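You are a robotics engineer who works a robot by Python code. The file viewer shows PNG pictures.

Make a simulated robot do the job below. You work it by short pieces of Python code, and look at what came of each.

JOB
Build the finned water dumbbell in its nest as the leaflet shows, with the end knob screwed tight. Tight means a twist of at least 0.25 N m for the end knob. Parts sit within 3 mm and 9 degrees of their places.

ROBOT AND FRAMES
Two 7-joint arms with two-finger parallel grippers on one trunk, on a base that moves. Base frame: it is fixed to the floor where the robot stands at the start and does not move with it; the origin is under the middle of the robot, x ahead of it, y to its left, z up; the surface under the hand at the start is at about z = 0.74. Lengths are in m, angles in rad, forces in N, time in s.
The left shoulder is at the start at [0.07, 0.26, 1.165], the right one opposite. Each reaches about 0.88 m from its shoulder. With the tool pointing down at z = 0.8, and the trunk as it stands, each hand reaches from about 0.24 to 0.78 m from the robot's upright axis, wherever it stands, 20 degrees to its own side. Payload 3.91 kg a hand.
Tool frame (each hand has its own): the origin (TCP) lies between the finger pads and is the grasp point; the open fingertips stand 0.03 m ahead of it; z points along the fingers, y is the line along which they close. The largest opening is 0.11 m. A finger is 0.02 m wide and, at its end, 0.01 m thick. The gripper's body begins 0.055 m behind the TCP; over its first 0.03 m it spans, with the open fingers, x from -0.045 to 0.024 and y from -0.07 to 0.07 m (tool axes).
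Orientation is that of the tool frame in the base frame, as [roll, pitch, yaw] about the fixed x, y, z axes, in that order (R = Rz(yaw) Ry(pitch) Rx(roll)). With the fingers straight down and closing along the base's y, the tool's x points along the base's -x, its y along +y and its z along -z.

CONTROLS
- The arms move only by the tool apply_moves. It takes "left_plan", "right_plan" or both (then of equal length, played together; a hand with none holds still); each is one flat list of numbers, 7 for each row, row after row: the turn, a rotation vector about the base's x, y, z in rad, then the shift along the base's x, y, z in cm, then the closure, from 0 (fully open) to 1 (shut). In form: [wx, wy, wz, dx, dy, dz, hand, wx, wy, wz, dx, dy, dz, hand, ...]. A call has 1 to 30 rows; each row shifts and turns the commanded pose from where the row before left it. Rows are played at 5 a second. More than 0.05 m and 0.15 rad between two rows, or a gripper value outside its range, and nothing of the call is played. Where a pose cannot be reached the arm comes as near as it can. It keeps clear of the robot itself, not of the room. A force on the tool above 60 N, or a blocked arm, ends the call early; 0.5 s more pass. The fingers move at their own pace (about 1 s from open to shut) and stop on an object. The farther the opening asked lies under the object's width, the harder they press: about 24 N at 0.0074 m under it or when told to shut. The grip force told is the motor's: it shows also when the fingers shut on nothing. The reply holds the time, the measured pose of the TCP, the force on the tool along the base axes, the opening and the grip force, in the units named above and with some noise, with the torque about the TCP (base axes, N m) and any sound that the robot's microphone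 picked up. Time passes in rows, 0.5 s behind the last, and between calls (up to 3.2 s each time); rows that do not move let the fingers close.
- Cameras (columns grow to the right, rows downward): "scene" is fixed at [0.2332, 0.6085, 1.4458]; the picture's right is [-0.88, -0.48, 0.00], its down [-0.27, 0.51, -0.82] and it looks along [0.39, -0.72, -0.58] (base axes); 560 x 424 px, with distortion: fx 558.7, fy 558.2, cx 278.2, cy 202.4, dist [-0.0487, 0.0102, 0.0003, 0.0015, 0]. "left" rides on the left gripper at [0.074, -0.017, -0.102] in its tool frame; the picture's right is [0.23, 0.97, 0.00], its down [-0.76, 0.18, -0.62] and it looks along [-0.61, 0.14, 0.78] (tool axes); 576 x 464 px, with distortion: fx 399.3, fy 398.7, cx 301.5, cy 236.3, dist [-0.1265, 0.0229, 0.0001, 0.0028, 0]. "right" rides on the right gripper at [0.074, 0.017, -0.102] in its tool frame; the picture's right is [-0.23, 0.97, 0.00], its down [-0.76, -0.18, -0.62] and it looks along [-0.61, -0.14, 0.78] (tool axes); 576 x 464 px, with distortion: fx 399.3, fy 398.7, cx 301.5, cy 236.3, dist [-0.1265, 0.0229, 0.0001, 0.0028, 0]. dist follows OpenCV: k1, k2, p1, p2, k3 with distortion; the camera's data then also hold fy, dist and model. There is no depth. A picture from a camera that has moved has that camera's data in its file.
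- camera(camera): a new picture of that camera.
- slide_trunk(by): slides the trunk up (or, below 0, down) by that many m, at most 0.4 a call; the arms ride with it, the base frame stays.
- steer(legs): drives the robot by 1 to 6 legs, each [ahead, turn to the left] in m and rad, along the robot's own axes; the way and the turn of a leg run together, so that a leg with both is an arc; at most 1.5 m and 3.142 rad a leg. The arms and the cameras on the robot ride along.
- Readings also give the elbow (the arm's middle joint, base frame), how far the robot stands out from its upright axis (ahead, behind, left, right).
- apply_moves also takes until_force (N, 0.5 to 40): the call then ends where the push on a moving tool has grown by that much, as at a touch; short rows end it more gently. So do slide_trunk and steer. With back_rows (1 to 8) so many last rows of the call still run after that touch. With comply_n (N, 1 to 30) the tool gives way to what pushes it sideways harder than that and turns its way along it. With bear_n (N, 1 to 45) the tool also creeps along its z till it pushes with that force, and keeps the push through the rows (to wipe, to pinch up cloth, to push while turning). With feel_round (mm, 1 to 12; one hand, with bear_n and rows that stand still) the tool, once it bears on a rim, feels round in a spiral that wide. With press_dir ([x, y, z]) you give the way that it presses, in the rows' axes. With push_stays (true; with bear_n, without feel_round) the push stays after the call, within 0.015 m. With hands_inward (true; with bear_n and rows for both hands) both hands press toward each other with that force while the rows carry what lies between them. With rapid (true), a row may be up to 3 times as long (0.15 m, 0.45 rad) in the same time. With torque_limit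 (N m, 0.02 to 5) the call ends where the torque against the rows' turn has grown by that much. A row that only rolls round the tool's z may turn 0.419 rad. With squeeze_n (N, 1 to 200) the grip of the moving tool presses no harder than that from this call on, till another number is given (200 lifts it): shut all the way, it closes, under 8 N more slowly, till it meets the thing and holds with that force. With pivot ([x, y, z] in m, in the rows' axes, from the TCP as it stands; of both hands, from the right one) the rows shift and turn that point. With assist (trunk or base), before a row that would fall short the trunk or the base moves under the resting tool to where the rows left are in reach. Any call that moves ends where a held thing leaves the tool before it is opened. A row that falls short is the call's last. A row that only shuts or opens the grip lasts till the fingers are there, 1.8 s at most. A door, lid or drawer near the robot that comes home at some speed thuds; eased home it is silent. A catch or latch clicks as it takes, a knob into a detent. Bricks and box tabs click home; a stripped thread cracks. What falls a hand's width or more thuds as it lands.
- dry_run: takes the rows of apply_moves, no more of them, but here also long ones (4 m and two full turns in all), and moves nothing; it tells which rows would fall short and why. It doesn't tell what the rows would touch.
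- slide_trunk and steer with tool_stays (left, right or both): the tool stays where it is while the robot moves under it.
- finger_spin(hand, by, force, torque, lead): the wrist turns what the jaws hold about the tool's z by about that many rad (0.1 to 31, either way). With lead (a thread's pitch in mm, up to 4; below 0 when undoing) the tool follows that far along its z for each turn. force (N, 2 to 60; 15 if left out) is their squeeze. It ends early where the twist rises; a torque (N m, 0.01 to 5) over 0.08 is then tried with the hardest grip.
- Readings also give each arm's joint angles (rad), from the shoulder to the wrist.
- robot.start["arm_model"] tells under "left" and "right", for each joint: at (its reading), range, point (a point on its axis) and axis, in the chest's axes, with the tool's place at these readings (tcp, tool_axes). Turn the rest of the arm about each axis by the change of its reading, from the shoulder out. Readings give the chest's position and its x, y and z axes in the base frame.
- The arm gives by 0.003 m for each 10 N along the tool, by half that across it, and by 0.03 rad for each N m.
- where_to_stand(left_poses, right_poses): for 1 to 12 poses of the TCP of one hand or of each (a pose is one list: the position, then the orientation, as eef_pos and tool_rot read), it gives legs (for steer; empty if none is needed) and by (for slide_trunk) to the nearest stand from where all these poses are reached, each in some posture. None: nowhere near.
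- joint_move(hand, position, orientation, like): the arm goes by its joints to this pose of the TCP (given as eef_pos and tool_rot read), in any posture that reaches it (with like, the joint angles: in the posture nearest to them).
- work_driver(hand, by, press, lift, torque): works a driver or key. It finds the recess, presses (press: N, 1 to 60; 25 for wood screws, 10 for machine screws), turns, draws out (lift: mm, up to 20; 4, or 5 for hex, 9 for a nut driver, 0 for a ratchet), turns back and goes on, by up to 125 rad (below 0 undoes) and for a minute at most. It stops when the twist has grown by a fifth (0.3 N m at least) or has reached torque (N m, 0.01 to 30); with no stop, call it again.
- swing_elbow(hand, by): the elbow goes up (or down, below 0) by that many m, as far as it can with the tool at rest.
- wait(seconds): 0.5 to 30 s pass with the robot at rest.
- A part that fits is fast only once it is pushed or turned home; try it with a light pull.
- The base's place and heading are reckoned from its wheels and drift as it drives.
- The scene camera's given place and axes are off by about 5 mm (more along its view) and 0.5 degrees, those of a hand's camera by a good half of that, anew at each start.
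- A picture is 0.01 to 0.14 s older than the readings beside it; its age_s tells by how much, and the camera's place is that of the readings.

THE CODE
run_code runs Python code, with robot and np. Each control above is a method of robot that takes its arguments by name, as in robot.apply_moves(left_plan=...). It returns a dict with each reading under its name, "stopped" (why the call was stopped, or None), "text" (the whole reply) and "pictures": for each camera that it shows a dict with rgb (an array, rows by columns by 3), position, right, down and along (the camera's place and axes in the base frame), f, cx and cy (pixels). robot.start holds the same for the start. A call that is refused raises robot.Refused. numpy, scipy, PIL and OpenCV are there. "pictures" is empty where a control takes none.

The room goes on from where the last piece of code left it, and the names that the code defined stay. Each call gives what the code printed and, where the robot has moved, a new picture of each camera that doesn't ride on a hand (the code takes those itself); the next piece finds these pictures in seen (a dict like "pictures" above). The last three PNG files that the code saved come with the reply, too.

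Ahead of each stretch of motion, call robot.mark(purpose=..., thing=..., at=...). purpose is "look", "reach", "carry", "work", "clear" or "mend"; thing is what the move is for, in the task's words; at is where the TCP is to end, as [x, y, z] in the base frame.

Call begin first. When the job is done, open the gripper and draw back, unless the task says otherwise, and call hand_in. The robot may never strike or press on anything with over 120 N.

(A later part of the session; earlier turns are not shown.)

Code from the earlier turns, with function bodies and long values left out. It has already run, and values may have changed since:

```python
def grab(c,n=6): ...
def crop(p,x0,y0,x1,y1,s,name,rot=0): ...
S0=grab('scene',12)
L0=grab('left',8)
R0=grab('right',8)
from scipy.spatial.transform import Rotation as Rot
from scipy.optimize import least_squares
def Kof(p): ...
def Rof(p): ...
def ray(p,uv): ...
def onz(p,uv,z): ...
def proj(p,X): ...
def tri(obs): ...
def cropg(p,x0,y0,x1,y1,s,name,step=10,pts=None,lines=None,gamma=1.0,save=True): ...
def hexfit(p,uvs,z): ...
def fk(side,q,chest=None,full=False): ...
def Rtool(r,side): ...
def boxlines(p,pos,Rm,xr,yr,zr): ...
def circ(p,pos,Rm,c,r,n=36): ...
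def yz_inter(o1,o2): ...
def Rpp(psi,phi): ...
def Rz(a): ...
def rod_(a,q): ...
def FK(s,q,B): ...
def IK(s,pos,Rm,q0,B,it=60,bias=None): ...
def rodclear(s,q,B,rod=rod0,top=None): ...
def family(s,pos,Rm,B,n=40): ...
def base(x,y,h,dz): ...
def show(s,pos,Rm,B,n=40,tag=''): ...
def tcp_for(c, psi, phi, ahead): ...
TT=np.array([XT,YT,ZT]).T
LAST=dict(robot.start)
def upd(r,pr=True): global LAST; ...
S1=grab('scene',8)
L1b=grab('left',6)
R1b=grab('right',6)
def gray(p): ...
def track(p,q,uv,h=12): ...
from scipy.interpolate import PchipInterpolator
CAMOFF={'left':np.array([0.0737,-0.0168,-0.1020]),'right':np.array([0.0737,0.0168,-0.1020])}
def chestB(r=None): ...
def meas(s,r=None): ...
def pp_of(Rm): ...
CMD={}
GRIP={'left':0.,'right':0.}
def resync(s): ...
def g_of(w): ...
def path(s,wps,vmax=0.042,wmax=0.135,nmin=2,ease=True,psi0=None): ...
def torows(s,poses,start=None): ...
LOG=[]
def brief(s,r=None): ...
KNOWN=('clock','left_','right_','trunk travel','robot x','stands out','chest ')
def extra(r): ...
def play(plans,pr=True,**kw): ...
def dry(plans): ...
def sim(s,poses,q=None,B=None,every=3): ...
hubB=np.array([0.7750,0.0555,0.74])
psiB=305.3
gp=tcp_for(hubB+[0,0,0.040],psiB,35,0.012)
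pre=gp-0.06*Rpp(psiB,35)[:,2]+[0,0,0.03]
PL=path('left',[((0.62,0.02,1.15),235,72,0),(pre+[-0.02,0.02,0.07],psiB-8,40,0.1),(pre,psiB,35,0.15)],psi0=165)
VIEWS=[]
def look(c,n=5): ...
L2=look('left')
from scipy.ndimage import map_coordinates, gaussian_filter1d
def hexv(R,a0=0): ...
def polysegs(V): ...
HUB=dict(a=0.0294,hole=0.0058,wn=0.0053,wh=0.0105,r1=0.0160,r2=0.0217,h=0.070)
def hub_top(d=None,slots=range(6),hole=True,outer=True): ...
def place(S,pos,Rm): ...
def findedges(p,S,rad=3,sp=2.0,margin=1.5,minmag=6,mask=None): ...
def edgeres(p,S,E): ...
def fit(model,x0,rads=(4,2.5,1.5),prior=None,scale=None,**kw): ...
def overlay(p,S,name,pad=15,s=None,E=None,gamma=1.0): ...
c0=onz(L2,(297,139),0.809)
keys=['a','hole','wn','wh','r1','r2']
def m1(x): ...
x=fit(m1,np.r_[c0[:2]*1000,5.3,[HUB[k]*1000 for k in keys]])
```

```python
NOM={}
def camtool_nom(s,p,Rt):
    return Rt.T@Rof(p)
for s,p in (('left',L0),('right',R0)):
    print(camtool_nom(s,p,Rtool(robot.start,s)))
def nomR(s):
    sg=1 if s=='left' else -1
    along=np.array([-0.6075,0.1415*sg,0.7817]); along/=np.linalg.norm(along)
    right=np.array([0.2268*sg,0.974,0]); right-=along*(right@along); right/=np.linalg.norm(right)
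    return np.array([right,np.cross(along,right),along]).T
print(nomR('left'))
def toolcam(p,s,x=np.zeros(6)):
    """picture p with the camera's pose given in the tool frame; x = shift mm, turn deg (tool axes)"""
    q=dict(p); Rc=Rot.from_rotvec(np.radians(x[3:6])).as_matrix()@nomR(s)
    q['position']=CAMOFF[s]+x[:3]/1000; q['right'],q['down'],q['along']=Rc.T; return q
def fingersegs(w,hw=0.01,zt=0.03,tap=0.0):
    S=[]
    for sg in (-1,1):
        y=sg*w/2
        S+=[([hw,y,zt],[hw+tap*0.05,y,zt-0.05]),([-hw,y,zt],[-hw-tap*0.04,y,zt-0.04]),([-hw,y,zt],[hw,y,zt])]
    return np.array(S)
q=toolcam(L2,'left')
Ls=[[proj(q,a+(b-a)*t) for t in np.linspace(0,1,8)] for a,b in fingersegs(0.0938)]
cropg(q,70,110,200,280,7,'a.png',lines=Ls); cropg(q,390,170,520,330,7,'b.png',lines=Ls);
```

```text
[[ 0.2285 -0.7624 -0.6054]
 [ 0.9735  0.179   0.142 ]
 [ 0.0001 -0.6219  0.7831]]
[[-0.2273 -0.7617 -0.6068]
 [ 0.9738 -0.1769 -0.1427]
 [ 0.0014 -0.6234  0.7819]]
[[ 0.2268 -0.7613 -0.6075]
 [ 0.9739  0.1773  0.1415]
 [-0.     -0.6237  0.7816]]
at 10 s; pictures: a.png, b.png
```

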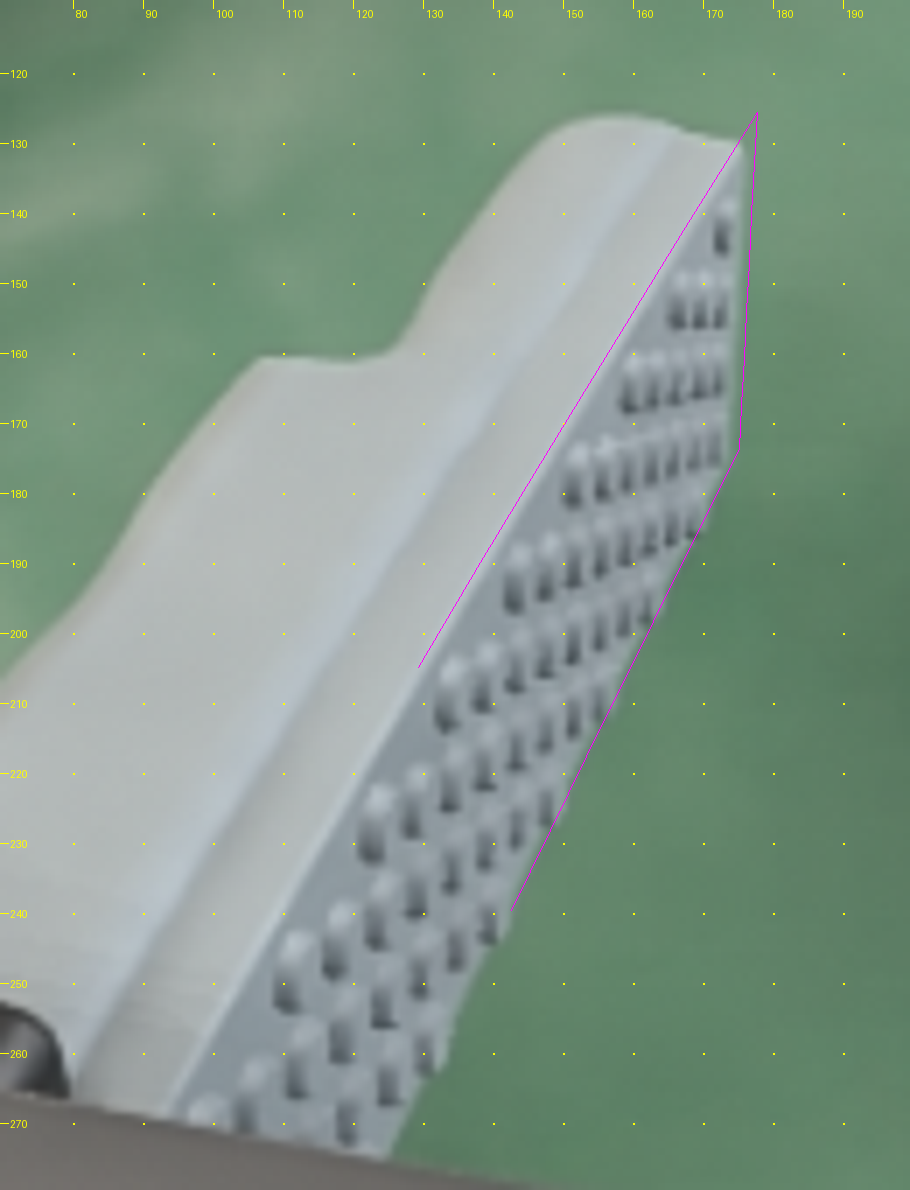

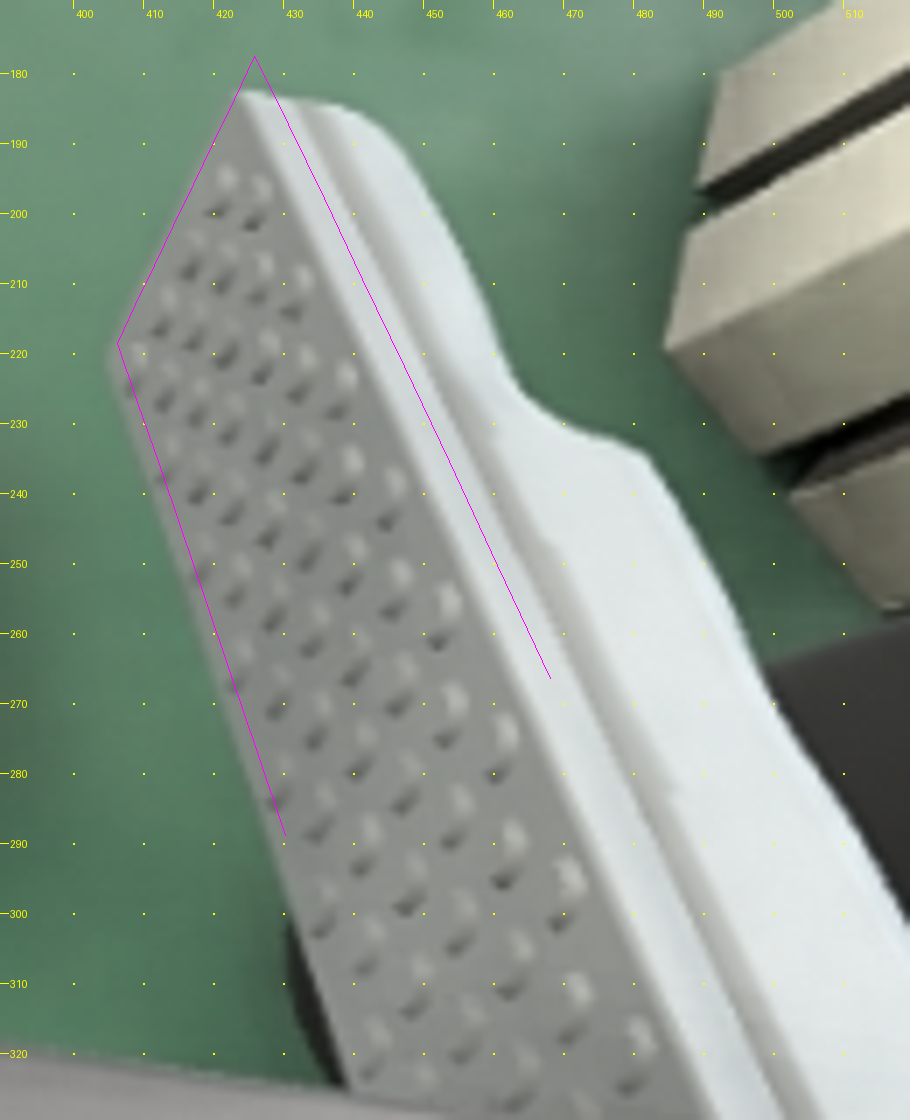

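```python
def mkview(p,s,r):
    p['cam']=s; p['eef']=(np.array(r[s+'_eef_pos']),Rtool(r,s)); t,Rt,_,_=FK(s,r[s+'_joint angles'],chestB(r)); p['fk']=(t,Rt); p['w']=r[s+'_width']; return p
mkview(L0,'left',robot.start); mkview(R0,'right',robot.start)
r1={'left_eef_pos':[0.5207,-0.1417,1.2245],'left_tool_rot':[3.139,-0.001,2.876],'left_joint angles':[2.332,-0.035,-1.887,1.637,-1.166,0.737,-3.011],'left_width':0.1101,
'right_eef_pos':[0.312,-0.6013,1.2455],'right_tool_rot':[3.142,0,2.875],'right_joint angles':[-0.112,2.274,0.248,1.923,-1.379,0.682,2.124],'right_width':0.1101,
'chest position':[0.0822,-0.011,1.2656],'chest axes':[[0.9652,-0.2614,0.0],[0.2614,0.9652,0.0],[0,0,1.0]]}
mkview(L1b,'left',r1); mkview(R1b,'right',r1)
def fused(p):
    s=p['cam']; Rc=Rof(p)@nomR(s).T; pc=p['position']-Rc@CAMOFF[s]
    Rm=Rot.from_matrix(np.array([Rc,p['eef'][1],p['fk'][1]])).mean().as_matrix()
    return (pc+p['eef'][0]+p['fk'][0])/3,Rm
for p in (L0,L1b,L2,R0,R1b):
    s=p['cam']; t,Rm=fused(p); Rc=Rof(p)@nomR(s).T
    print(s,t,[np.round((a-t)*1000,1) for a in (p['position']-Rc@CAMOFF[s],p['eef'][0],p['fk'][0])],[np.round(np.degrees(Rot.from_matrix(a@Rm.T).as_rotvec()),2) for a in (Rc,p['eef'][1],p['fk'][1])])
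def mf(x):
    return [(toolcam(p,'left',x[:6]),fingersegs(p['w']+x[6]/1000,x[7]/1000,0.03,x[8]/100)) for p in (L0,L1b,L2)]
xf=fit(mf,np.r_[0,0,0,0,0,0,0,10,0],rads=(5,3,1.5),prior=lambda x:np.r_[x[:3]/3*0.3,x[3:6]/0.3*0.3,x[6]/0.3*0.3],minmag=3); print(xf,fit.last,fit.sd)
overlay(*mf(xf)[2],'a.png',E=fit.Es[2],s=3.5);
```

```text
left [ 0.4573 -0.0116  1.1245] [array([ 1. , -0.2,  0.4]), array([ 0.2, -0.4,  0.3]), array([-1.2,  0.7, -0.7])] [array([-0.02,  0.05,  0.09]), array([ 0.02, -0.08, -0.01]), array([-0.  ,  0.03, -0.07])]
left [ 0.5207 -0.1412  1.2245] [array([0.6, 0.4, 0.2]), array([-0. , -0.5,  0. ]), array([-0.5,  0.1, -0.2])] [array([-0.01,  0.03,  0.08]), array([ 0.04, -0.01, -0.06]), array([-0.03, -0.02, -0.02])]
left [0.7392 0.1033 0.8507] [array([-0.5,  1. ,  0.4]), array([ 0.1, -0.9, -0.2]), array([ 0.5, -0.1, -0.2])] [array([-0.04, -0.  , -0.03]), array([ 0.  , -0.01,  0.08]), array([ 0.04,  0.02, -0.06])]
right [ 0.3747 -0.5103  1.1458] [array([-0.1, -0.3, -0.2]), array([ 0.5, -0.7,  0.5]), array([-0.4,  1. , -0.3])] [array([-0.01,  0.04, -0.  ]), array([ 0.06, -0.01,  0.03]), array([-0.05, -0.03, -0.02])]
right [ 0.3111 -0.6018  1.2458] [array([ 0.1, -1. , -0.1]), array([ 0.9,  0.5, -0.3]), array([-1. ,  0.5,  0.4])] [array([-0.04, -0.02,  0.02]), array([ 0.01, -0.01, -0.02]), array([0.03, 0.03, 0.  ])]
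[ 3.393  -0.8986 -4.5206 -0.1568  0.1838 -0.2229  3.3364 10.0002  0.1067] (612, np.float64(0.1560766945566248)) [0.1664 0.1096 0.233  0.0236 0.0531 0.0359 0.1745 0.0283 0.093 ]
at 10 s; pictures: a.png
```

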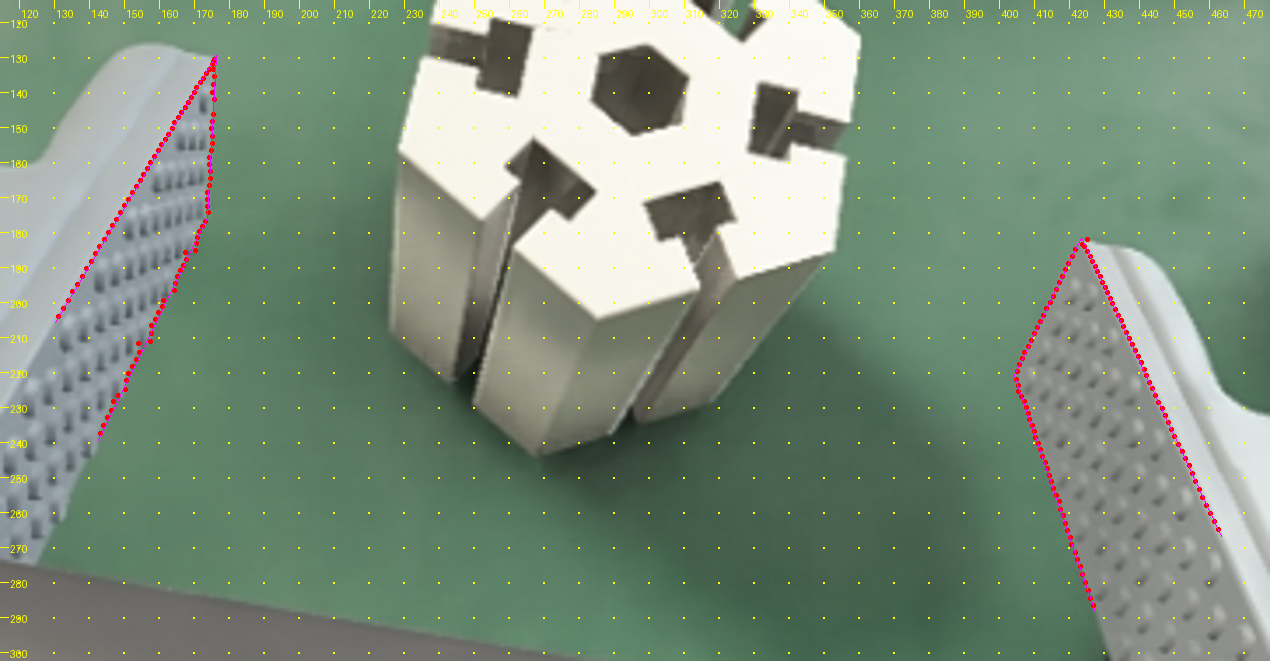

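```python
def prism_hs(n,a,z0,z1,pos,Rm,a0=30):
    ang=np.radians(a0+360/n*np.arange(n)); N=np.r_[np.c_[np.cos(ang),np.sin(ang),0*ang],[[0,0,1],[0,0,-1]]]; d=np.r_[np.full(n,a),z1,-z0]
    N=N@Rm.T; return N,d+N@pos
def box_hs(xr,yr,zr,pos,Rm):
    N=np.r_[np.eye(3),-np.eye(3)]; d=np.array([xr[1],yr[1],zr[1],-xr[0],-yr[0],-zr[0]]); N=N@Rm.T; return N,d+N@pos
def hand_hs(pos,Rm,w):
    o=[box_hs((-0.03,0.0265),(-0.08,0.08),(-0.09,-0.056),pos,Rm)]
    for sg in (-1,1):
        o.append(box_hs((-0.0115,0.0115),sorted((sg*(w/2+0.0005),sg*(w/2+0.0135))),(-0.06,0.0315),pos,Rm))
        o.append(box_hs((-0.0115,0.0115),sorted((sg*(w/2+0.0005),sg*(w/2+0.021))),(-0.06,0.012),pos,Rm))
    return o
def visible(o,X,occ,eps=0.0004):
    X=np.asarray(X).reshape(-1,3); vis=np.ones(len(X),bool); D=X-o
    for N,d in occ:
        num=(d-eps)-N@o; den=D@N.T
        with np.errstate(divide='ignore',invalid='ignore'): t=num/den
        tin=np.where(den<0,t,-np.inf).max(1); tout=np.where(den>0,t,np.inf).min(1)
        vis&=~((tin<tout)&(tin<1)&(tout>0))
    return vis
def findedges2(p,S,rad,occ=None,**kw):
    U=proj(p,S.reshape(-1,3)).reshape(-1,2,2); dep=((S-p['position'])@p['along']); lat=np.linalg.norm(S-p['position'],axis=2)
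    ok=np.where((dep.min(1)>0.03)&((dep/lat).max(1)>0.6)&((dep/lat).min(1)>0.5))[0]
    E=findedges(p,S[ok],rad,**kw)
    if len(E)==0: return E
    E[:,0]=ok[E[:,0].astype(int)]
    if occ:
        i=E[:,0].astype(int); X=S[i,0]+E[:,1:2]*(S[i,1]-S[i,0]); E=E[visible(p['position'],X,occ)]
    return E
def circsegs(r,n=16):
    a=np.linspace(0,2*np.pi,n,endpoint=False); r=r*(1+0.66*(1/np.cos(np.pi/n)-1)); return np.array(polysegs(np.c_[r*np.cos(a),r*np.sin(a),0*a]))
def hexsegs(a): return np.array(polysegs(hexv(a/np.cos(np.pi/6))))
class BA:
    def __init__(s): s.P={}; s.sig={}; s.mu={}
    def add(s,k,v,sig=None,mu=None):
        s.P[k]=np.array(v,float).ravel(); s.sig[k]=None if sig is None else np.broadcast_to(np.array(sig,float),s.P[k].shape).copy(); s.mu[k]=s.P[k].copy() if mu is None else np.array(mu,float)
    def solve(s,model,keys=None,rads=(3,2,1.5),sp=3.0,wt=1.0,pr=True,**kw):
        keys=keys or list(s.P); sizes=[len(s.P[k]) for k in keys]; off=np.r_[0,np.cumsum(sizes)]
        def setx(x):
            for k,a,b in zip(keys,off,off[1:]): s.P[k]=x[a:b].copy()
        x=np.concatenate([s.P[k] for k in keys])
        for rad in rads:
            setx(x); M=model(s.P,True); Es=[findedges2(m[0],m[1],rad,m[2],sp=sp,**kw) for m in M]
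            def f(x):
                setx(x); r=np.concatenate([edgeres(m[0],m[1],E) for m,E in zip(model(s.P,False),Es)])
                r=np.sign(r)*np.sqrt(np.log1p((r/0.3)**2))*0.6*wt
                return np.concatenate([r]+[(s.P[k]-s.mu[k])/s.sig[k] for k in keys if s.sig[k] is not None])
            for it in range(6):
                r0=f(x); J=np.array([(f(x+0.01*e)-r0)/0.01 for e in np.eye(len(x))]).T
                Hh=J.T@J+1e-6*np.eye(len(x)); dx=-np.linalg.solve(Hh,J.T@r0); c0=r0@r0
                for st_ in (2,1,0.5,0.2,0.05):
                    r1=f(x+st_*dx)
                    if r1@r1<c0: x=x+st_*dx; break
                if np.abs(dx).max()<0.02: break
        setx(x); sd=np.sqrt(np.diag(np.linalg.inv(Hh))); s.sd={k:sd[a:b] for k,a,b in zip(keys,off,off[1:])}; s.Es=Es; s.M=model(s.P,True)
        if pr: print('views:',[(len(E),round(float(np.median(np.abs(edgeres(m[0],m[1],E)))),2) if len(E) else 0) for m,E in zip(s.M,Es)])
    def show(s,keys=None):
        for k in keys or s.sd: print(k,np.round(s.P[k],2),'+-',np.round(s.sd.get(k,0),2))
def rv(v): 
    v=np.radians(v); n=np.linalg.norm(v)
    return np.eye(3) if n<1e-12 else rod_(v/n,n)
def Rz(a):
    c,s_=np.cos(np.radians(a)),np.sin(np.radians(a)); return np.array([[c,-s_,0],[s_,c,0],[0,0,1.]])
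NR={s:nomR(s) for s in ('left','right')}
def Rof(p): 
    if '_R' in p: return p['_R']
    M=np.array([p['right'],p['down'],p['along']]).T
    u,s,vt=np.linalg.svd(M); return u@vt
def setcam(p,pos,Rc):
    q=dict(p); q['position']=pos; q['_R']=Rc; q['right'],q['down'],q['along']=Rc.T; return q
def toolcam(p,s,x): return setcam(p,CAMOFF[s]+x[:3]/1000,rv(x[3:6])@NR[s])
def toolpose(p,n=None,ep=None):
    if 'fused' not in p: p['fused']=fused(p)
    t,Rm=p['fused']
    if n is not None: t=t+n[:3]/1000; Rm=rv(n[3:])@Rm
    if ep is not None: M=Rz(ep[2]); t=M@t+[ep[0]/1000,ep[1]/1000,0]; Rm=M@Rm
    return t,Rm
def worldcam(p,x,n=None,ep=None):
    t,Rm=toolpose(p,n,ep); s=p['cam']
    return setcam(p,t+Rm@(CAMOFF[s]+x[:3]/1000),Rm@rv(x[3:6])@NR[s])
def scenecam(p,x): return setcam(p,S0['position']+x[:3]/1000,rv(x[3:])@Rof(S0))
ba=BA()
ba.add('left',xf[:6],[3,3,3,.3,.3,.3],np.zeros(6)); ba.add('right',np.zeros(6),[3,3,3,.3,.3,.3]); ba.add('scene',np.zeros(6),[7,7,7,.5,.5,.5])
ba.add('ep',[0,-2,0],[3,3,.3]); ba.add('fing',[3.3,10],[2,0.3])
ba.add('z',[740,69,8,37,30],[5,3,2,5,5]) # table, hub h, plate h, foot top, nest top
ba.add('hubd',[29.3,6.2,5.1,11.1,15.7,21.6],1); ba.add('pld',[29.4,6.2,29.4,50],2)
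for k,v in dict(hubA=(642,-66,-7.3),hubB=(774.5,56,5),p1=(537,73,6.9),p2=(873,-40,18.2),p3=(929,65,21.8),foot=(498,-230,-15)).items(): ba.add(k,v,[10,10,3])
for k in ('L0','L1','L2','R0','R1'): ba.add('n'+k,np.zeros(6),[.4,.4,.4,.04,.04,.04])
def xyz(v,z): return np.array([v[0],v[1],z])/1000
def objs(P,names):
    z=P['z']; d=dict(zip(['a','hole','wn','wh','r1','r2'],P['hubd']/1000)); S=[];occ=[]
    HT=hub_top(d); PT=np.r_[hexsegs(P['pld'][0]/1000),hexsegs(P['pld'][1]/1000)]
    for k in names:
        v=P[k]; M=Rz(v[2])
        if k.startswith('hub'):
            S+=[place(HT,xyz(v,z[0]+z[1]),M),place(hub_top(d,slots=[],hole=False),xyz(v,z[0]),M)]; occ.append(prism_hs(6,d['a'],0,z[1]/1000,xyz(v,z[0]),M))
        elif k=='foot':
            S+=[place(hexsegs(P['pld'][2]/1000),xyz(v,z[0]+z[3]),M),place(hexsegs(P['pld'][3]/1000),xyz(v,z[0]+z[4]),M)]
            occ+=[prism_hs(6,P['pld'][2]/1000,0,z[3]/1000,xyz(v,z[0]),M),prism_hs(6,0.008,0,0.345,xyz(v,z[0]),M)]
        else:
            S+=[place(PT,xyz(v,z[0]+z[2]),M),place(hexsegs(P['pld'][0]/1000),xyz(v,z[0]),M)]; occ.append(prism_hs(6,P['pld'][0]/1000,0,z[2]/1000,xyz(v,z[0]),M))
    occ.append(prism_hs(12,0.016,0,0.12,np.array([0.6418,0.027,0.74]),np.eye(3)))
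    return np.concatenate(S),occ
def model0(P,full):
    S,occ=objs(P,['hubA','hubB','p1','p2','p3','foot']); out=[(scenecam(S1,P['scene']),S,occ)]
    for k,p,ep in (('L0',L0,P['ep']),('L1',L1b,None),('L2',L2,None),('R0',R0,P['ep']),('R1',R1b,None)):
        out.append((worldcam(p,P[p['cam']],P['n'+k],ep),S,occ+hand_hs(*toolpose(p,P['n'+k],ep),p['w']) if full else None))
    for p in (L0,L2,R0): out.append((toolcam(p,p['cam'],P[p['cam']]),fingersegs(p['w']+P['fing'][0]/1000,P['fing'][1]/1000),None))
    return out
print(np.linalg.norm(onz(R0,(519,48),0.77)[:2]-onz(R0,(505.5,95.5),0.77)[:2])*0.866)
q=worldcam(L2,xf[:6]); print(onz(q,(297,139),0.809)); q=worldcam(L1b,xf[:6]); print(onz(q,(434.9,190.9),0.809)); q=worldcam(L0,xf[:6]); print(onz(q,(298.5,272.4),0.809))
```

```text
0.049892226419635526
[0.7725 0.0579 0.809 ]
[0.7729 0.061  0.809 ]
[0.7727 0.0606 0.809 ]
at 10 s; pictures: none, as the robot has not moved
```

```python
import time
t0=time.time()
# point-based start
PT0={'hubA':[('S',(256.2,239.2)),('L0',(224.6,178.3)),('L1',(360.8,109.15))],
'hubB':[('S',(155.8,255.3)),('L0',(298.5,272.4)),('L1',(434.9,190.9)),('L2',(297.2,139.1))],
'tube':[('S',(227,246.6)),('L0',(299.1,216.3)),('L1',(439.6,122.5))],
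'p1':[('S',(270.3,334.8)),('L0',(355.8,103.4)),('L1',(462,17.65))],
'p2':[('S',(151,235.3)),('L0',(230.1,279.2)),('L1',(364.3,220.3)),('L2',(276,14))],
'p3':[('S',(93,256.6)),('L1',(417.6,243.2)),('L2',(106,38))],
'bolt':[('S',(341.7,254.5)),('L0',(158.6,41.5))],
'bolt2':[('R0',(494.3,66.5)),('R1',(551.1,16.3))],
'top':[('S',(378,79.5)),('L1',(154.9,56.0))],
'fv1':[('R0',(543,104.5)),('L0',(68.5,27)),('S',(349,219.5))][:1]+[('R0',(543,104.5))],
'f1':[('S',(405,168.3)),('R0',(402.5,103.5)),('R1',(479.5,65))],
'f6':[('S',(447.5,139.2)),('R0',(240.5,98.5)),('R1',(347.5,93))],
'leafBR':[('R0',(321.5,182)),('R1',(416.5,151)),('L1',(44,84.5))],
'leafBL':[('L0',(181,187)),('L1',(311.5,137)),('L2',(495,101))][:2],
}
del PT0['fv1']
def cams(P):
    return {'S':scenecam(S1,P['scene']),'L0':worldcam(L0,P['left'],P['nL0'],P['ep']),'L1':worldcam(L1b,P['left'],P['nL1']),'L2':worldcam(L2,P['left'],P['nL2']),'R0':worldcam(R0,P['right'],P['nR0'],P['ep']),'R1':worldcam(R1b,P['right'],P['nR1'])}
ks=['left','right','scene','ep','nL0','nL1','nL2','nR0','nR1']
off=np.r_[0,np.cumsum([len(ba.P[k]) for k in ks])]
def f(x):
    P={k:x[a:b] for k,a,b in zip(ks,off,off[1:])}; C=cams(P); r=[]
    for k,o in PT0.items():
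        X,_=tri([(C[c],uv) for c,uv in o]); r+=[(proj(C[c],X)-uv)/0.4 for c,uv in o]
    r+=[(P[k]-ba.mu[k])/ba.sig[k] for k in ks]; r.append((P['left']-xf[:6])/[.7,.4,1,.1,.15,.1])
    return np.concatenate(r)
o=least_squares(f,np.concatenate([ba.P[k] for k in ks]),loss='soft_l1',diff_step=None,x_scale=1.0,jac='3-point')
for k,a,b in zip(ks,off,off[1:]): ba.P[k]=o.x[a:b]; print(k,np.round(ba.P[k],2))
C=cams(ba.P)
for k,ob in PT0.items():
    X,e=tri([(C[c],uv) for c,uv in ob]); print(k,X,np.array(e).ravel())
    if k in ba.P: ba.P[k][:2]=X[:2]*1000
print(time.time()-t0)
```

```text
left [ 3.22 -0.76 -3.66 -0.13  0.09 -0.23]
right [ 1.86 -2.64 -2.07 -0.65  0.08  0.09]
scene [-4.07  2.63  0.06 -0.15 -0.14 -0.01]
ep [ 0.32 -1.11 -0.05]
nL0 [-0.01  0.51  0.04  0.02  0.    0.01]
nL1 [ 0.01 -0.33 -0.13 -0.03  0.   -0.01]
nL2 [-0.03 -0.04  0.05  0.    0.   -0.  ]
nR0 [ 0.02 -0.46 -0.1  -0.02 -0.   -0.02]
nR1 [ 0.03  0.36  0.14  0.04 -0.    0.02]
hubA [ 0.6393 -0.0634  0.811 ] [ 0.1  0.   0.1  0.1 -0.1  0. ]
hubB [0.7717 0.059  0.8111] [-0.2 -0.1 -0.  -0.   0.  -0.2  0.1 -0.1]
tube [0.6392 0.0293 0.8611] [ 0.1  0.1  0.1  0.1 -0.   0.1]
p1 [0.5335 0.0759 0.7515] [ 0.1  0.   0.1  0.1 -0.1 -0. ]
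p2 [ 0.8694 -0.0369  0.7516] [ 0.   0.   0.1  0.  -0.1  0.1  0.2  0.1]
p3 [0.9257 0.0683 0.7521] [-0.  -0.1 -0.  -0.1 -0.2  0. ]
bolt [ 0.512  -0.1669  0.7487] [-0.1 -0.  -0.  -0.1]
bolt2 [ 0.4608 -0.3105  0.8012] [-0.2  0.3  0.1 -0.3]
top [ 0.496  -0.2266  1.086 ] [-0. -0. -0. -0.]
f1 [ 0.4761 -0.4198  0.8159] [ 0.2  0.2 -0.3 -0.2  0.4  0.5]
f6 [ 0.4289 -0.5928  0.8169] [-0.  -0.1  0.3 -0.2 -0.2  0.1]
leafBR [ 0.5971 -0.5337  0.7464] [-0.4  0.3  0.2 -0.3  0.1  0. ]
leafBL [ 0.7079 -0.1289  0.7452] [-0. -0.  0.  0.]
23.899522066116333
at 10 s; pictures: none, as the robot has not moved
```

```python
t0=time.time()
ba.P['z']=np.array([743,68,8.5,36.5,30]); ba.P['foot']=np.array([496,-226.6,-15]); ba.P['hubB'][2]=4.5; ba.P['hubd']=np.array([28.9,6.2,5.05,11,15.5,21.3]); ba.P['pld']=np.array([29,6.2,29,49.5])
ba.solve(model0,rads=(3,1.5),sp=4); ba.show(); print(time.time()-t0)
overlay(ba.M[1][0],ba.M[1][1][-12:],'a.png',E=ba.Es[1]);
cropg(L2,40,0,380,260,3.5,'b.png',pts=ba.Es[3][:,2:],step=20);
```

```text
views: [(239, 0.13), (303, 0.11), (260, 0.16), (470, 0.1), (74, 0.23), (10, 0.31), (98, 0.24), (101, 0.17), (66, 0.32)]
left [ 2.97  0.1  -4.2   0.1   0.25 -0.02] +- [0.35 0.14 0.55 0.04 0.04 0.05]
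right [ 0.27 -1.95 -2.28 -0.47  0.55  0.5 ] +- [0.41 0.31 0.65 0.07 0.12 0.14]
scene [-3.89 -1.77  6.93  0.33 -0.04  0.04] +- [1.62 1.46 1.55 0.08 0.08 0.08]
ep [ 0.75 -0.16  0.05] +- [0.57 0.74 0.06]
fing [2.88 9.98] +- [0.43 0.05]
z [740.89  69.67   9.7   36.55  28.75] +- [0.69 0.19 0.12 0.6  0.59]
hubd [29.27  6.22  5.06 11.09 15.72 21.54] +- [0.05 0.06 0.08 0.09 0.05 0.09]
pld [29.21  6.2  28.98 50.18] +- [0.06 0.08 0.09 0.09]
hubA [639.38 -63.5   -7.22] +- [0.36 0.36 0.21]
hubB [771.93  58.96   4.2 ] +- [0.38 0.37 0.09]
p1 [533.71  76.15   7.  ] +- [0.4  0.41 0.42]
p2 [870.17 -37.21  18.15] +- [0.47 0.42 0.33]
p3 [927.72  68.1   19.63] +- [0.55 0.42 0.25]
foot [ 496.18 -227.71  -15.41] +- [0.47 0.48 0.22]
nL0 [ 0.09  0.26  0.04  0.06 -0.   -0.03] +- [0.38 0.37 0.3  0.04 0.04 0.04]
nL1 [ 0.47  0.12  0.45  0.03 -0.07  0.09] +- [0.35 0.35 0.33 0.03 0.03 0.03]
nL2 [ 0.2   0.11 -0.41  0.01  0.05 -0.  ] +- [0.34 0.35 0.34 0.04 0.03 0.03]
nR0 [-0.08 -0.23 -0.   -0.01  0.01  0.  ] +- [0.38 0.37 0.38 0.04 0.04 0.04]
nR1 [ 0.05  0.34  0.19  0.04 -0.01  0.01] +- [0.39 0.38 0.39 0.04 0.04 0.04]
8.410701751708984
at 10 s; pictures: a.png, b.png
```

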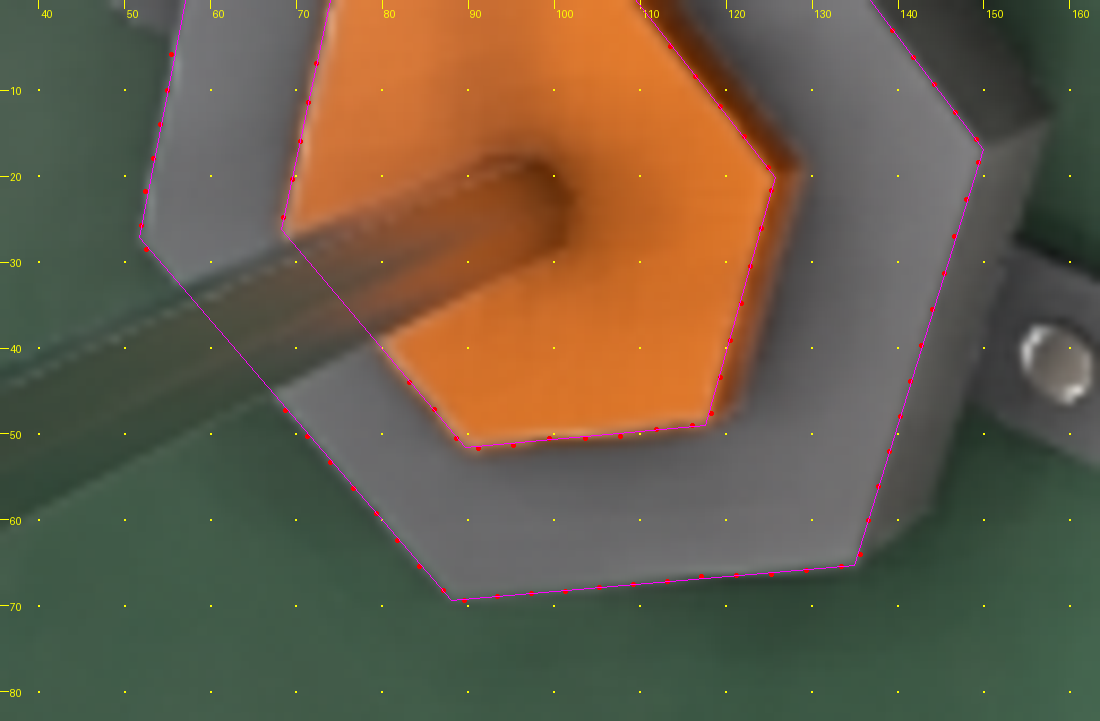

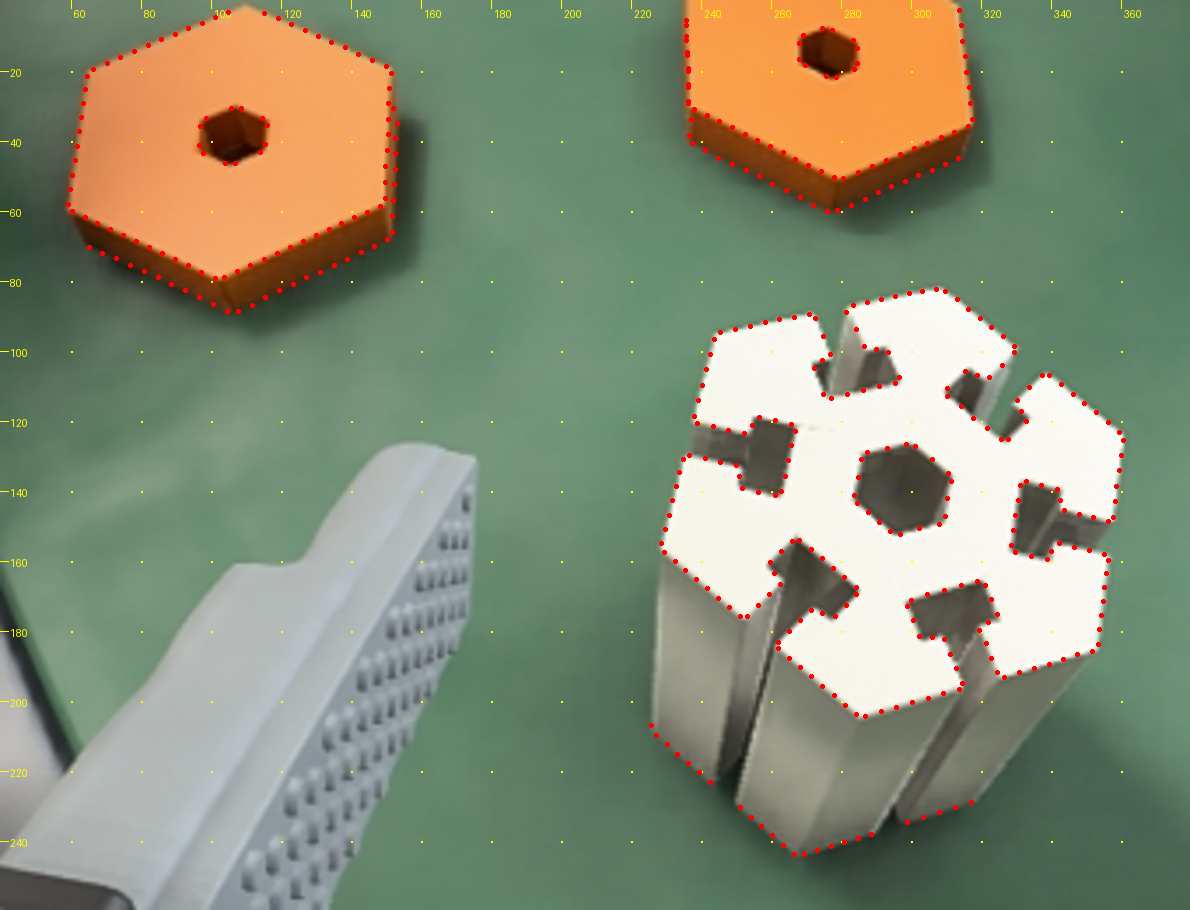

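```python
ZTAB=0.7409
hubB=np.r_[ba.P['hubB'][:2]/1000,ZTAB]; psiB=300+ba.P['hubB'][2]
gp=tcp_for(hubB+[0,0,0.041],psiB,35,0.012)
robot.mark(purpose='reach',thing='hub',at=[float(v) for v in gp])
r=play({'left':path('left',[(gp,psiB,35,0.25)],vmax=0.025)})
L3=look('left')
def grip(s,g,n=1,**kw):
    return play({s:[(CMD[s][0],CMD[s][1],g)]*n},**kw)
def fitheld(p,pos,Rm,segs,free=(1,1,1,1,1,1),occ=None,rads=(5,2.5,1.5),sig=(3,3,3,2,2,2),sp=2.5):
    """fit a 6-dof correction (mm,deg; axes of p's frame) of a model at pos,Rm"""
    b=BA(); b.add('x',np.zeros(6),np.where(np.array(free)>0,sig,1e-3))
    def m(P,full):
        x=P['x']; pos2=pos+x[:3]/1000; R2=rv(x[3:])@Rm
        return [(q,place(segs,pos2,R2),(occ(q,pos2,R2) if (full and occ) else None)) for q in (p if isinstance(p,list) else [p])]
    b.solve(m,rads=rads,sp=sp); x=b.P['x']; fitheld.b=b
    return pos+x[:3]/1000,rv(x[3:])@Rm
HUB=dict(zip(['a','hole','wn','wh','r1','r2'],ba.P['hubd']/1000)); HUB['h']=0.070
q=worldcam(L3,ba.P['left']); c,Rh=fitheld(q,hubB+[0,0,0.070],Rz(psiB),hub_top())
t,Rt=toolpose(L3); print(c,Rot.from_matrix(Rh).as_euler('xyz',degrees=True),'in tool',Rt.T@(c-t),fitheld.b.sd)
cropg(L3,0,0,576,330,2.4,'a.png',step=20,pts=fitheld.b.Es[0][:,2:]);
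```

```text
[left] t=11.7 pos [0.7668 0.0678 0.7881] psi/phi -55.43 35.05 meas-cmd [ 0.4  0.7 -0.7] [0.06 0.01 0.37] fk-cmd [ 0.2  0.4 -1.1]
    F [0.3, 0.0, -0.2] mean None T [0.01, 0.0, -0.04] w 0.0818 0.2 q [1.002, 0.719, -1.812, 1.276, 0.086, 0.012, -1.862] elb_t [0.409 0.498 1.098] chz 1.2669 | stopped: None
   >> left joints allow a turn about the tool's z of: [1.571, -6.283]
views: [(590, 0.15)]
[0.7714 0.0596 0.8104] [  0.1134   0.0388 -55.7084] in tool [ 0.0244  0.0006 -0.0051] {'x': array([0.014 , 0.0246, 0.0497, 0.0753, 0.0822, 0.0378])}
at 12 s; pictures: scene, a.png
```

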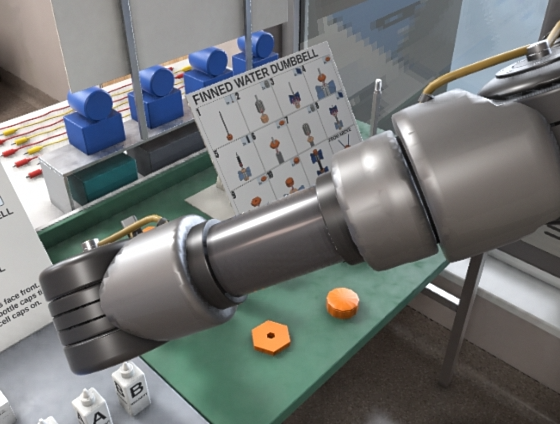

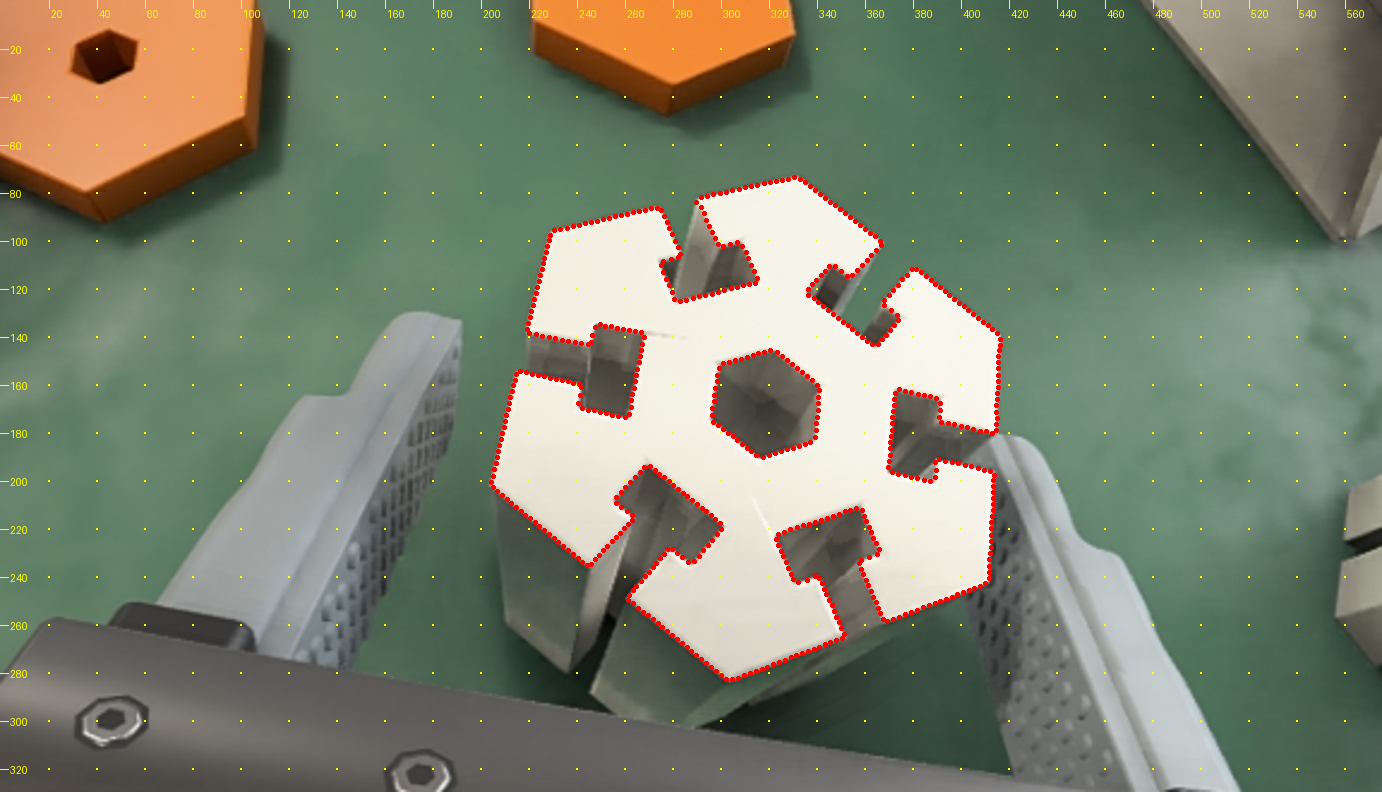

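```python
r=grip('left',1.0)
rod0=np.r_[ba.P['foot'][:2]/1000,0]; psiR=300+ba.P['foot'][2]
C=cams(ba.P); Xtop,e=tri([(C['S'],(378,79.5)),(C['L1'],(154.9,56.0))]); print(Xtop,e); RODTOP=Xtop[2]
above=tcp_for(rod0+[0,0,RODTOP+0.012+0.041],psiR,35,0.012)
stop1=above-0.115*(Rz(psiR)@[1,0,0])
p0=CMD['left'][0]
PL=path('left',[(p0+[0,0,0.04],psiB,35,1),(p0+[-0.06,0,0.19],psiB-4,35,1),(stop1,psiR,35,1)])
dry({'left':PL}); sim('left',PL)
```

```text
[left] t=12.8 pos [0.7671 0.0673 0.7879] psi/phi -55.38 35.05 meas-cmd [ 0.7  0.2 -0.9] [0.03 0.05 0.43] fk-cmd [ 0.2 -0.1 -1.7]
    F [0.3, -0.3, 0.1] mean [-0.02, -0.13, 0.08] T [-0.01, -0.02, 0.03] w 0.0578 23.9 q [1.002, 0.717, -1.812, 1.274, 0.084, 0.012, -1.861] elb_t [0.406 0.498 1.095] chz 1.2669 | stopped: None
   >> left joints allow a turn about the tool's z of: [1.571, -6.283]
[ 0.4961 -0.2267  1.0858] [array([-0.1, -0. ]), array([-0.1, -0.4])]
15 rows: left hand would fall short: row 13, 15 (row 13: joint 4 at its end (1 is at the shoulder); short by 0.01 m and 0.0 rad; the last pose is in reach with the trunk moved by 0.05 m; with assist the robot looks for a place from which the rows are in reach)
0 True [0.723 0.263 0.81 ] [ 1.04  0.75 -1.81  1.35  0.05 -0.02 -1.85] elb [0.41 0.51 1.11] j5 [0.56 0.41 0.96] clr 0.384
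3 True [0.694 0.255 0.929] [ 1.26  0.94 -1.79  1.75 -0.15 -0.17 -1.77] elb [0.39 0.56 1.18] j5 [0.54 0.41 1.08] clr 0.372
6 True [0.628 0.226 1.029] [ 1.45  1.06 -1.75  2.11 -0.36 -0.28 -1.62] elb [0.37 0.59 1.24] j5 [0.5  0.4  1.18] clr 0.338
9 True [0.562 0.148 1.099] [ 1.63  0.94 -1.71  2.38 -0.57 -0.44 -1.29] elb [0.4  0.56 1.28] j5 [0.46 0.33 1.26] clr 0.273
12 False [0.497 0.05  1.139] [ 2.23  0.4  -2.41  2.51 -0.   -0.65 -1.03] elb [0.45 0.4  1.47] j5 [0.43 0.23 1.3 ] clr 0.211
13 False [0.483 0.027 1.144] [ 2.26  0.31 -2.39  2.51 -0.   -0.67 -0.95] elb [0.45 0.37 1.48] j5 [0.43 0.21 1.31] clr 0.199
14 False [0.477 0.017 1.146] [ 2.28  0.26 -2.38  2.51 -0.   -0.69 -0.91] elb [0.45 0.35 1.49] j5 [0.42 0.2  1.31] clr 0.194
at 13 s; pictures: scene
```

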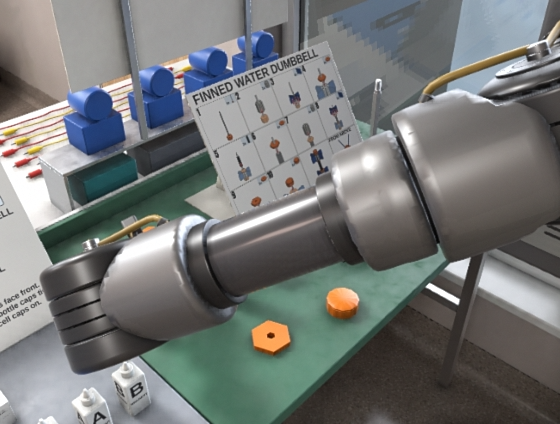

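```python
def predcam(s,pos,Rm):
    x=ba.P[s]; return setcam(L0,pos+Rm@(CAMOFF[s]+x[:3]/1000),Rm@rv(x[3:6])@NR[s])
fw=Rz(psiR)@[1,0,0]; lf=Rz(psiR)@[0,1,0]
stop1=above-0.06*fw+0.06*lf
print(proj(predcam('left',stop1,Rpp(psiR,35)),Xtop),proj(predcam('left',stop1,Rpp(psiR,35)),rod0+[0,0,0.777]))
sv=CMD['left']; CMD['left']=(sv[0]+[0,0,0.1],sv[1]); B=chestB(); B=(B[0]+[0,0,0.1],B[1])
PL=path('left',[(CMD['left'][0]+[-0.07,-0.04,0.14],psiB-6,35,1),(stop1,psiR,35,1)])
q=sim('left',PL,B=B)
CMD['left']=(stop1,Rpp(psiR,35))
q=sim('left',path('left',[(above,psiR,35,1),(above-[0,0,0.32],psiR,35,1)]),q=q,B=B)
CMD['left']=sv
```

```text
[401.6012 159.0345] [299.9152 267.5013]
0 True [0.717 0.259 0.908] [ 1.04  0.76 -1.82  1.37  0.06 -0.03 -1.86] elb [0.41 0.51 1.21] j5 [0.55 0.41 1.06] clr 0.380
3 True [0.674 0.216 1.015] [ 1.22  0.89 -1.8   1.79 -0.12 -0.23 -1.81] elb [0.4  0.55 1.27] j5 [0.53 0.39 1.16] clr 0.333
6 True [0.621 0.137 1.092] [ 1.36  0.84 -1.78  2.08 -0.3  -0.42 -1.65] elb [0.42 0.53 1.3 ] j5 [0.51 0.33 1.24] clr 0.260
9 True [0.571 0.034 1.138] [ 1.47  0.6  -1.75  2.2  -0.45 -0.58 -1.4 ] elb [0.48 0.46 1.33] j5 [0.5  0.23 1.29] clr 0.183
11 True [ 0.556 -0.001  1.146] [ 1.5   0.5  -1.75  2.2  -0.49 -0.63 -1.33] elb [0.5  0.43 1.34] j5 [0.49 0.2  1.3 ] clr 0.160
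0 True [ 0.551 -0.02   1.146] [ 1.5   0.44 -1.75  2.19 -0.51 -0.66 -1.29] elb [0.51 0.41 1.34] j5 [0.49 0.18 1.3 ] clr 0.146
3 True [ 0.533 -0.083  1.095] [ 1.37  0.26 -1.79  2.07 -0.42 -0.78 -1.38] elb [0.52 0.34 1.29] j5 [0.48 0.11 1.24] clr 0.073
6 True [ 0.533 -0.083  0.979] [ 1.11  0.27 -1.91  1.85 -0.04 -0.7  -1.83] elb [0.48 0.34 1.19] j5 [0.47 0.12 1.11] clr 0.052
9 True [ 0.533 -0.083  0.863] [ 0.91  0.21 -2.    1.51  0.18 -0.48 -2.  ] elb [0.44 0.32 1.13] j5 [0.45 0.12 1.  ] clr 0.052
11 True [ 0.533 -0.083  0.826] [ 0.86  0.17 -2.02  1.38  0.23 -0.4  -2.02] elb [0.43 0.31 1.11] j5 [0.45 0.12 0.96] clr 0.052
at 13 s; pictures: none, as the robot has not moved
```

```python
stop1=above-0.078*fw+0.095*lf
print(proj(predcam('left',stop1,Rpp(psiR,35)),Xtop),proj(predcam('left',stop1,Rpp(psiR,35)),rod0+[0,0,0.777]))
def trunk(by,**kw):
    z0=LAST['trunk travel left (down, up)'][1]
    r=robot.slide_trunk(by=by,**kw); upd(r,False); dz=z0-r['trunk travel left (down, up)'][1]
    for s in CMD:
        if kw.get('tool_stays') not in (s,'both'): CMD[s]=(CMD[s][0]+[0,0,by if abs(dz-by)<0.003 else dz],CMD[s][1])
    print('trunk',dz,r['trunk travel left (down, up)'],r['stopped']); return r
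robot.mark(purpose='carry',thing='hub',at=[float(v) for v in tcp_for(rod0+[0,0,0.7775+0.041],psiR,35,0.012)])
trunk(0.10); brief('left')
PL=path('left',[(CMD['left'][0]+[-0.07,-0.04,0.14],psiB-6,35,1),(stop1,psiR,35,1)])
r=play({'left':PL})
L4=look('left')
cropg(L4,0,0,576,330,2.4,'a.png',step=20);
```

```text
[458.3847 145.0444] [327.9309 258.6283]
trunk 0.1 [-0.875, 0.065] None
[left] t=14.6 pos [0.7667 0.0669 0.8877] psi/phi -55.58 35.11 meas-cmd [ 0.3 -0.2 -1.1] [0.04 0.13 0.22] fk-cmd [ 0.8  0.3 -2.3]
    F [-0.3, -0.6, -0.2] mean None T [0.02, -0.01, 0.01] w 0.0578 24.1 q [1.021, 0.719, -1.845, 1.281, 0.099, 0.009, -1.843] elb_t [0.411 0.497 1.198] chz 1.3645 | stopped: None
[left] t=17.2 pos [ 0.5657 -0.1205  1.1449] psi/phi -75.22 35.23 meas-cmd [-0.3 -1.7 -0.8] [ 0.24 -0.03  0.19] fk-cmd [-0.9 -0.1  0.2]
    F [-0.4, 0.7, 0.2] mean None T [0.01, 0.0, -0.01] w 0.0578 23.7 q [1.525, 0.597, -1.77, 2.18, -0.456, -0.522, -1.391] elb_t [0.485 0.459 1.343] chz 1.3634 | stopped: None
   >> left joints allow a turn about the tool's z of: [1.571, -4.363]
at 17 s; pictures: scene, a.png
```

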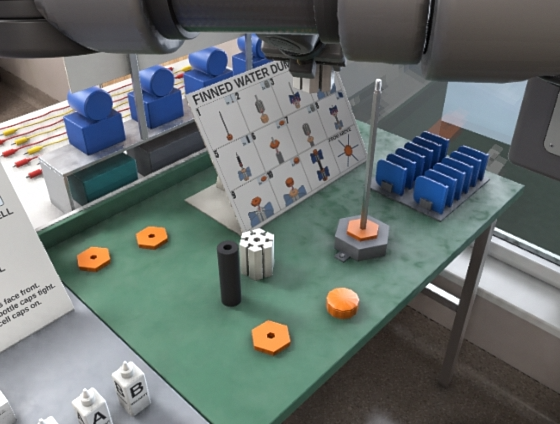

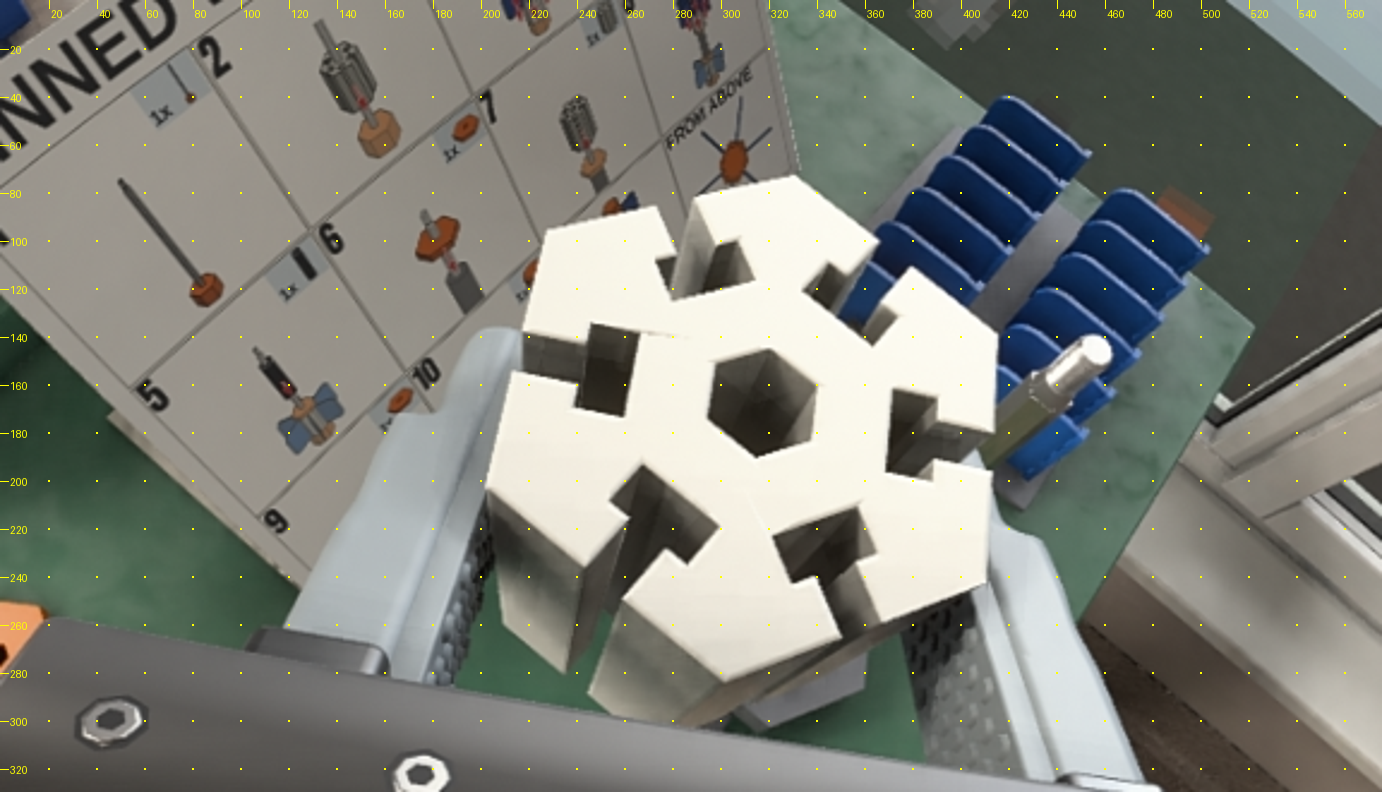

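```python
HUBS=np.r_[hub_top(),hub_top(slots=[],hole=False)-[0,0,0.07]]
def hubocc(q,pos,Rm): return [prism_hs(6,HUB['a'],-0.07,0,pos,Rm)]+hand_hs(np.zeros(3),np.eye(3),q['w'])
t,Rt=toolpose(L3); ch,Rch=fitheld(toolcam(L4,'left',ba.P['left']),Rt.T@(c-t)-[0,0.0006,0],Rt.T@Rh,HUBS,occ=hubocc)
print('hub in tool',ch,Rot.from_matrix(Rpp(0,35)@Rch).as_euler('xyz',degrees=True),fitheld.b.sd)
q4=worldcam(L4,ba.P['left'])
def rodlines(p,top):
    S=np.r_[place(circsegs(0.0047),top,np.eye(3)),place(hexsegs(0.0056),top-[0,0,0.022],Rz(psiR))]
    return [[proj(p,a),proj(p,b)] for a,b in S]
cropg(q4,405,125,480,200,14,'a.png',step=5,lines=rodlines(q4,Xtop));
```

```text
views: [(613, 0.18)]
hub in tool [ 0.0247  0.0001 -0.0056] [ 0.2146  0.1502 -0.1872] {'x': array([0.0245, 0.0128, 0.04  , 0.0603, 0.0538, 0.0511])}
at 17 s; pictures: a.png
```

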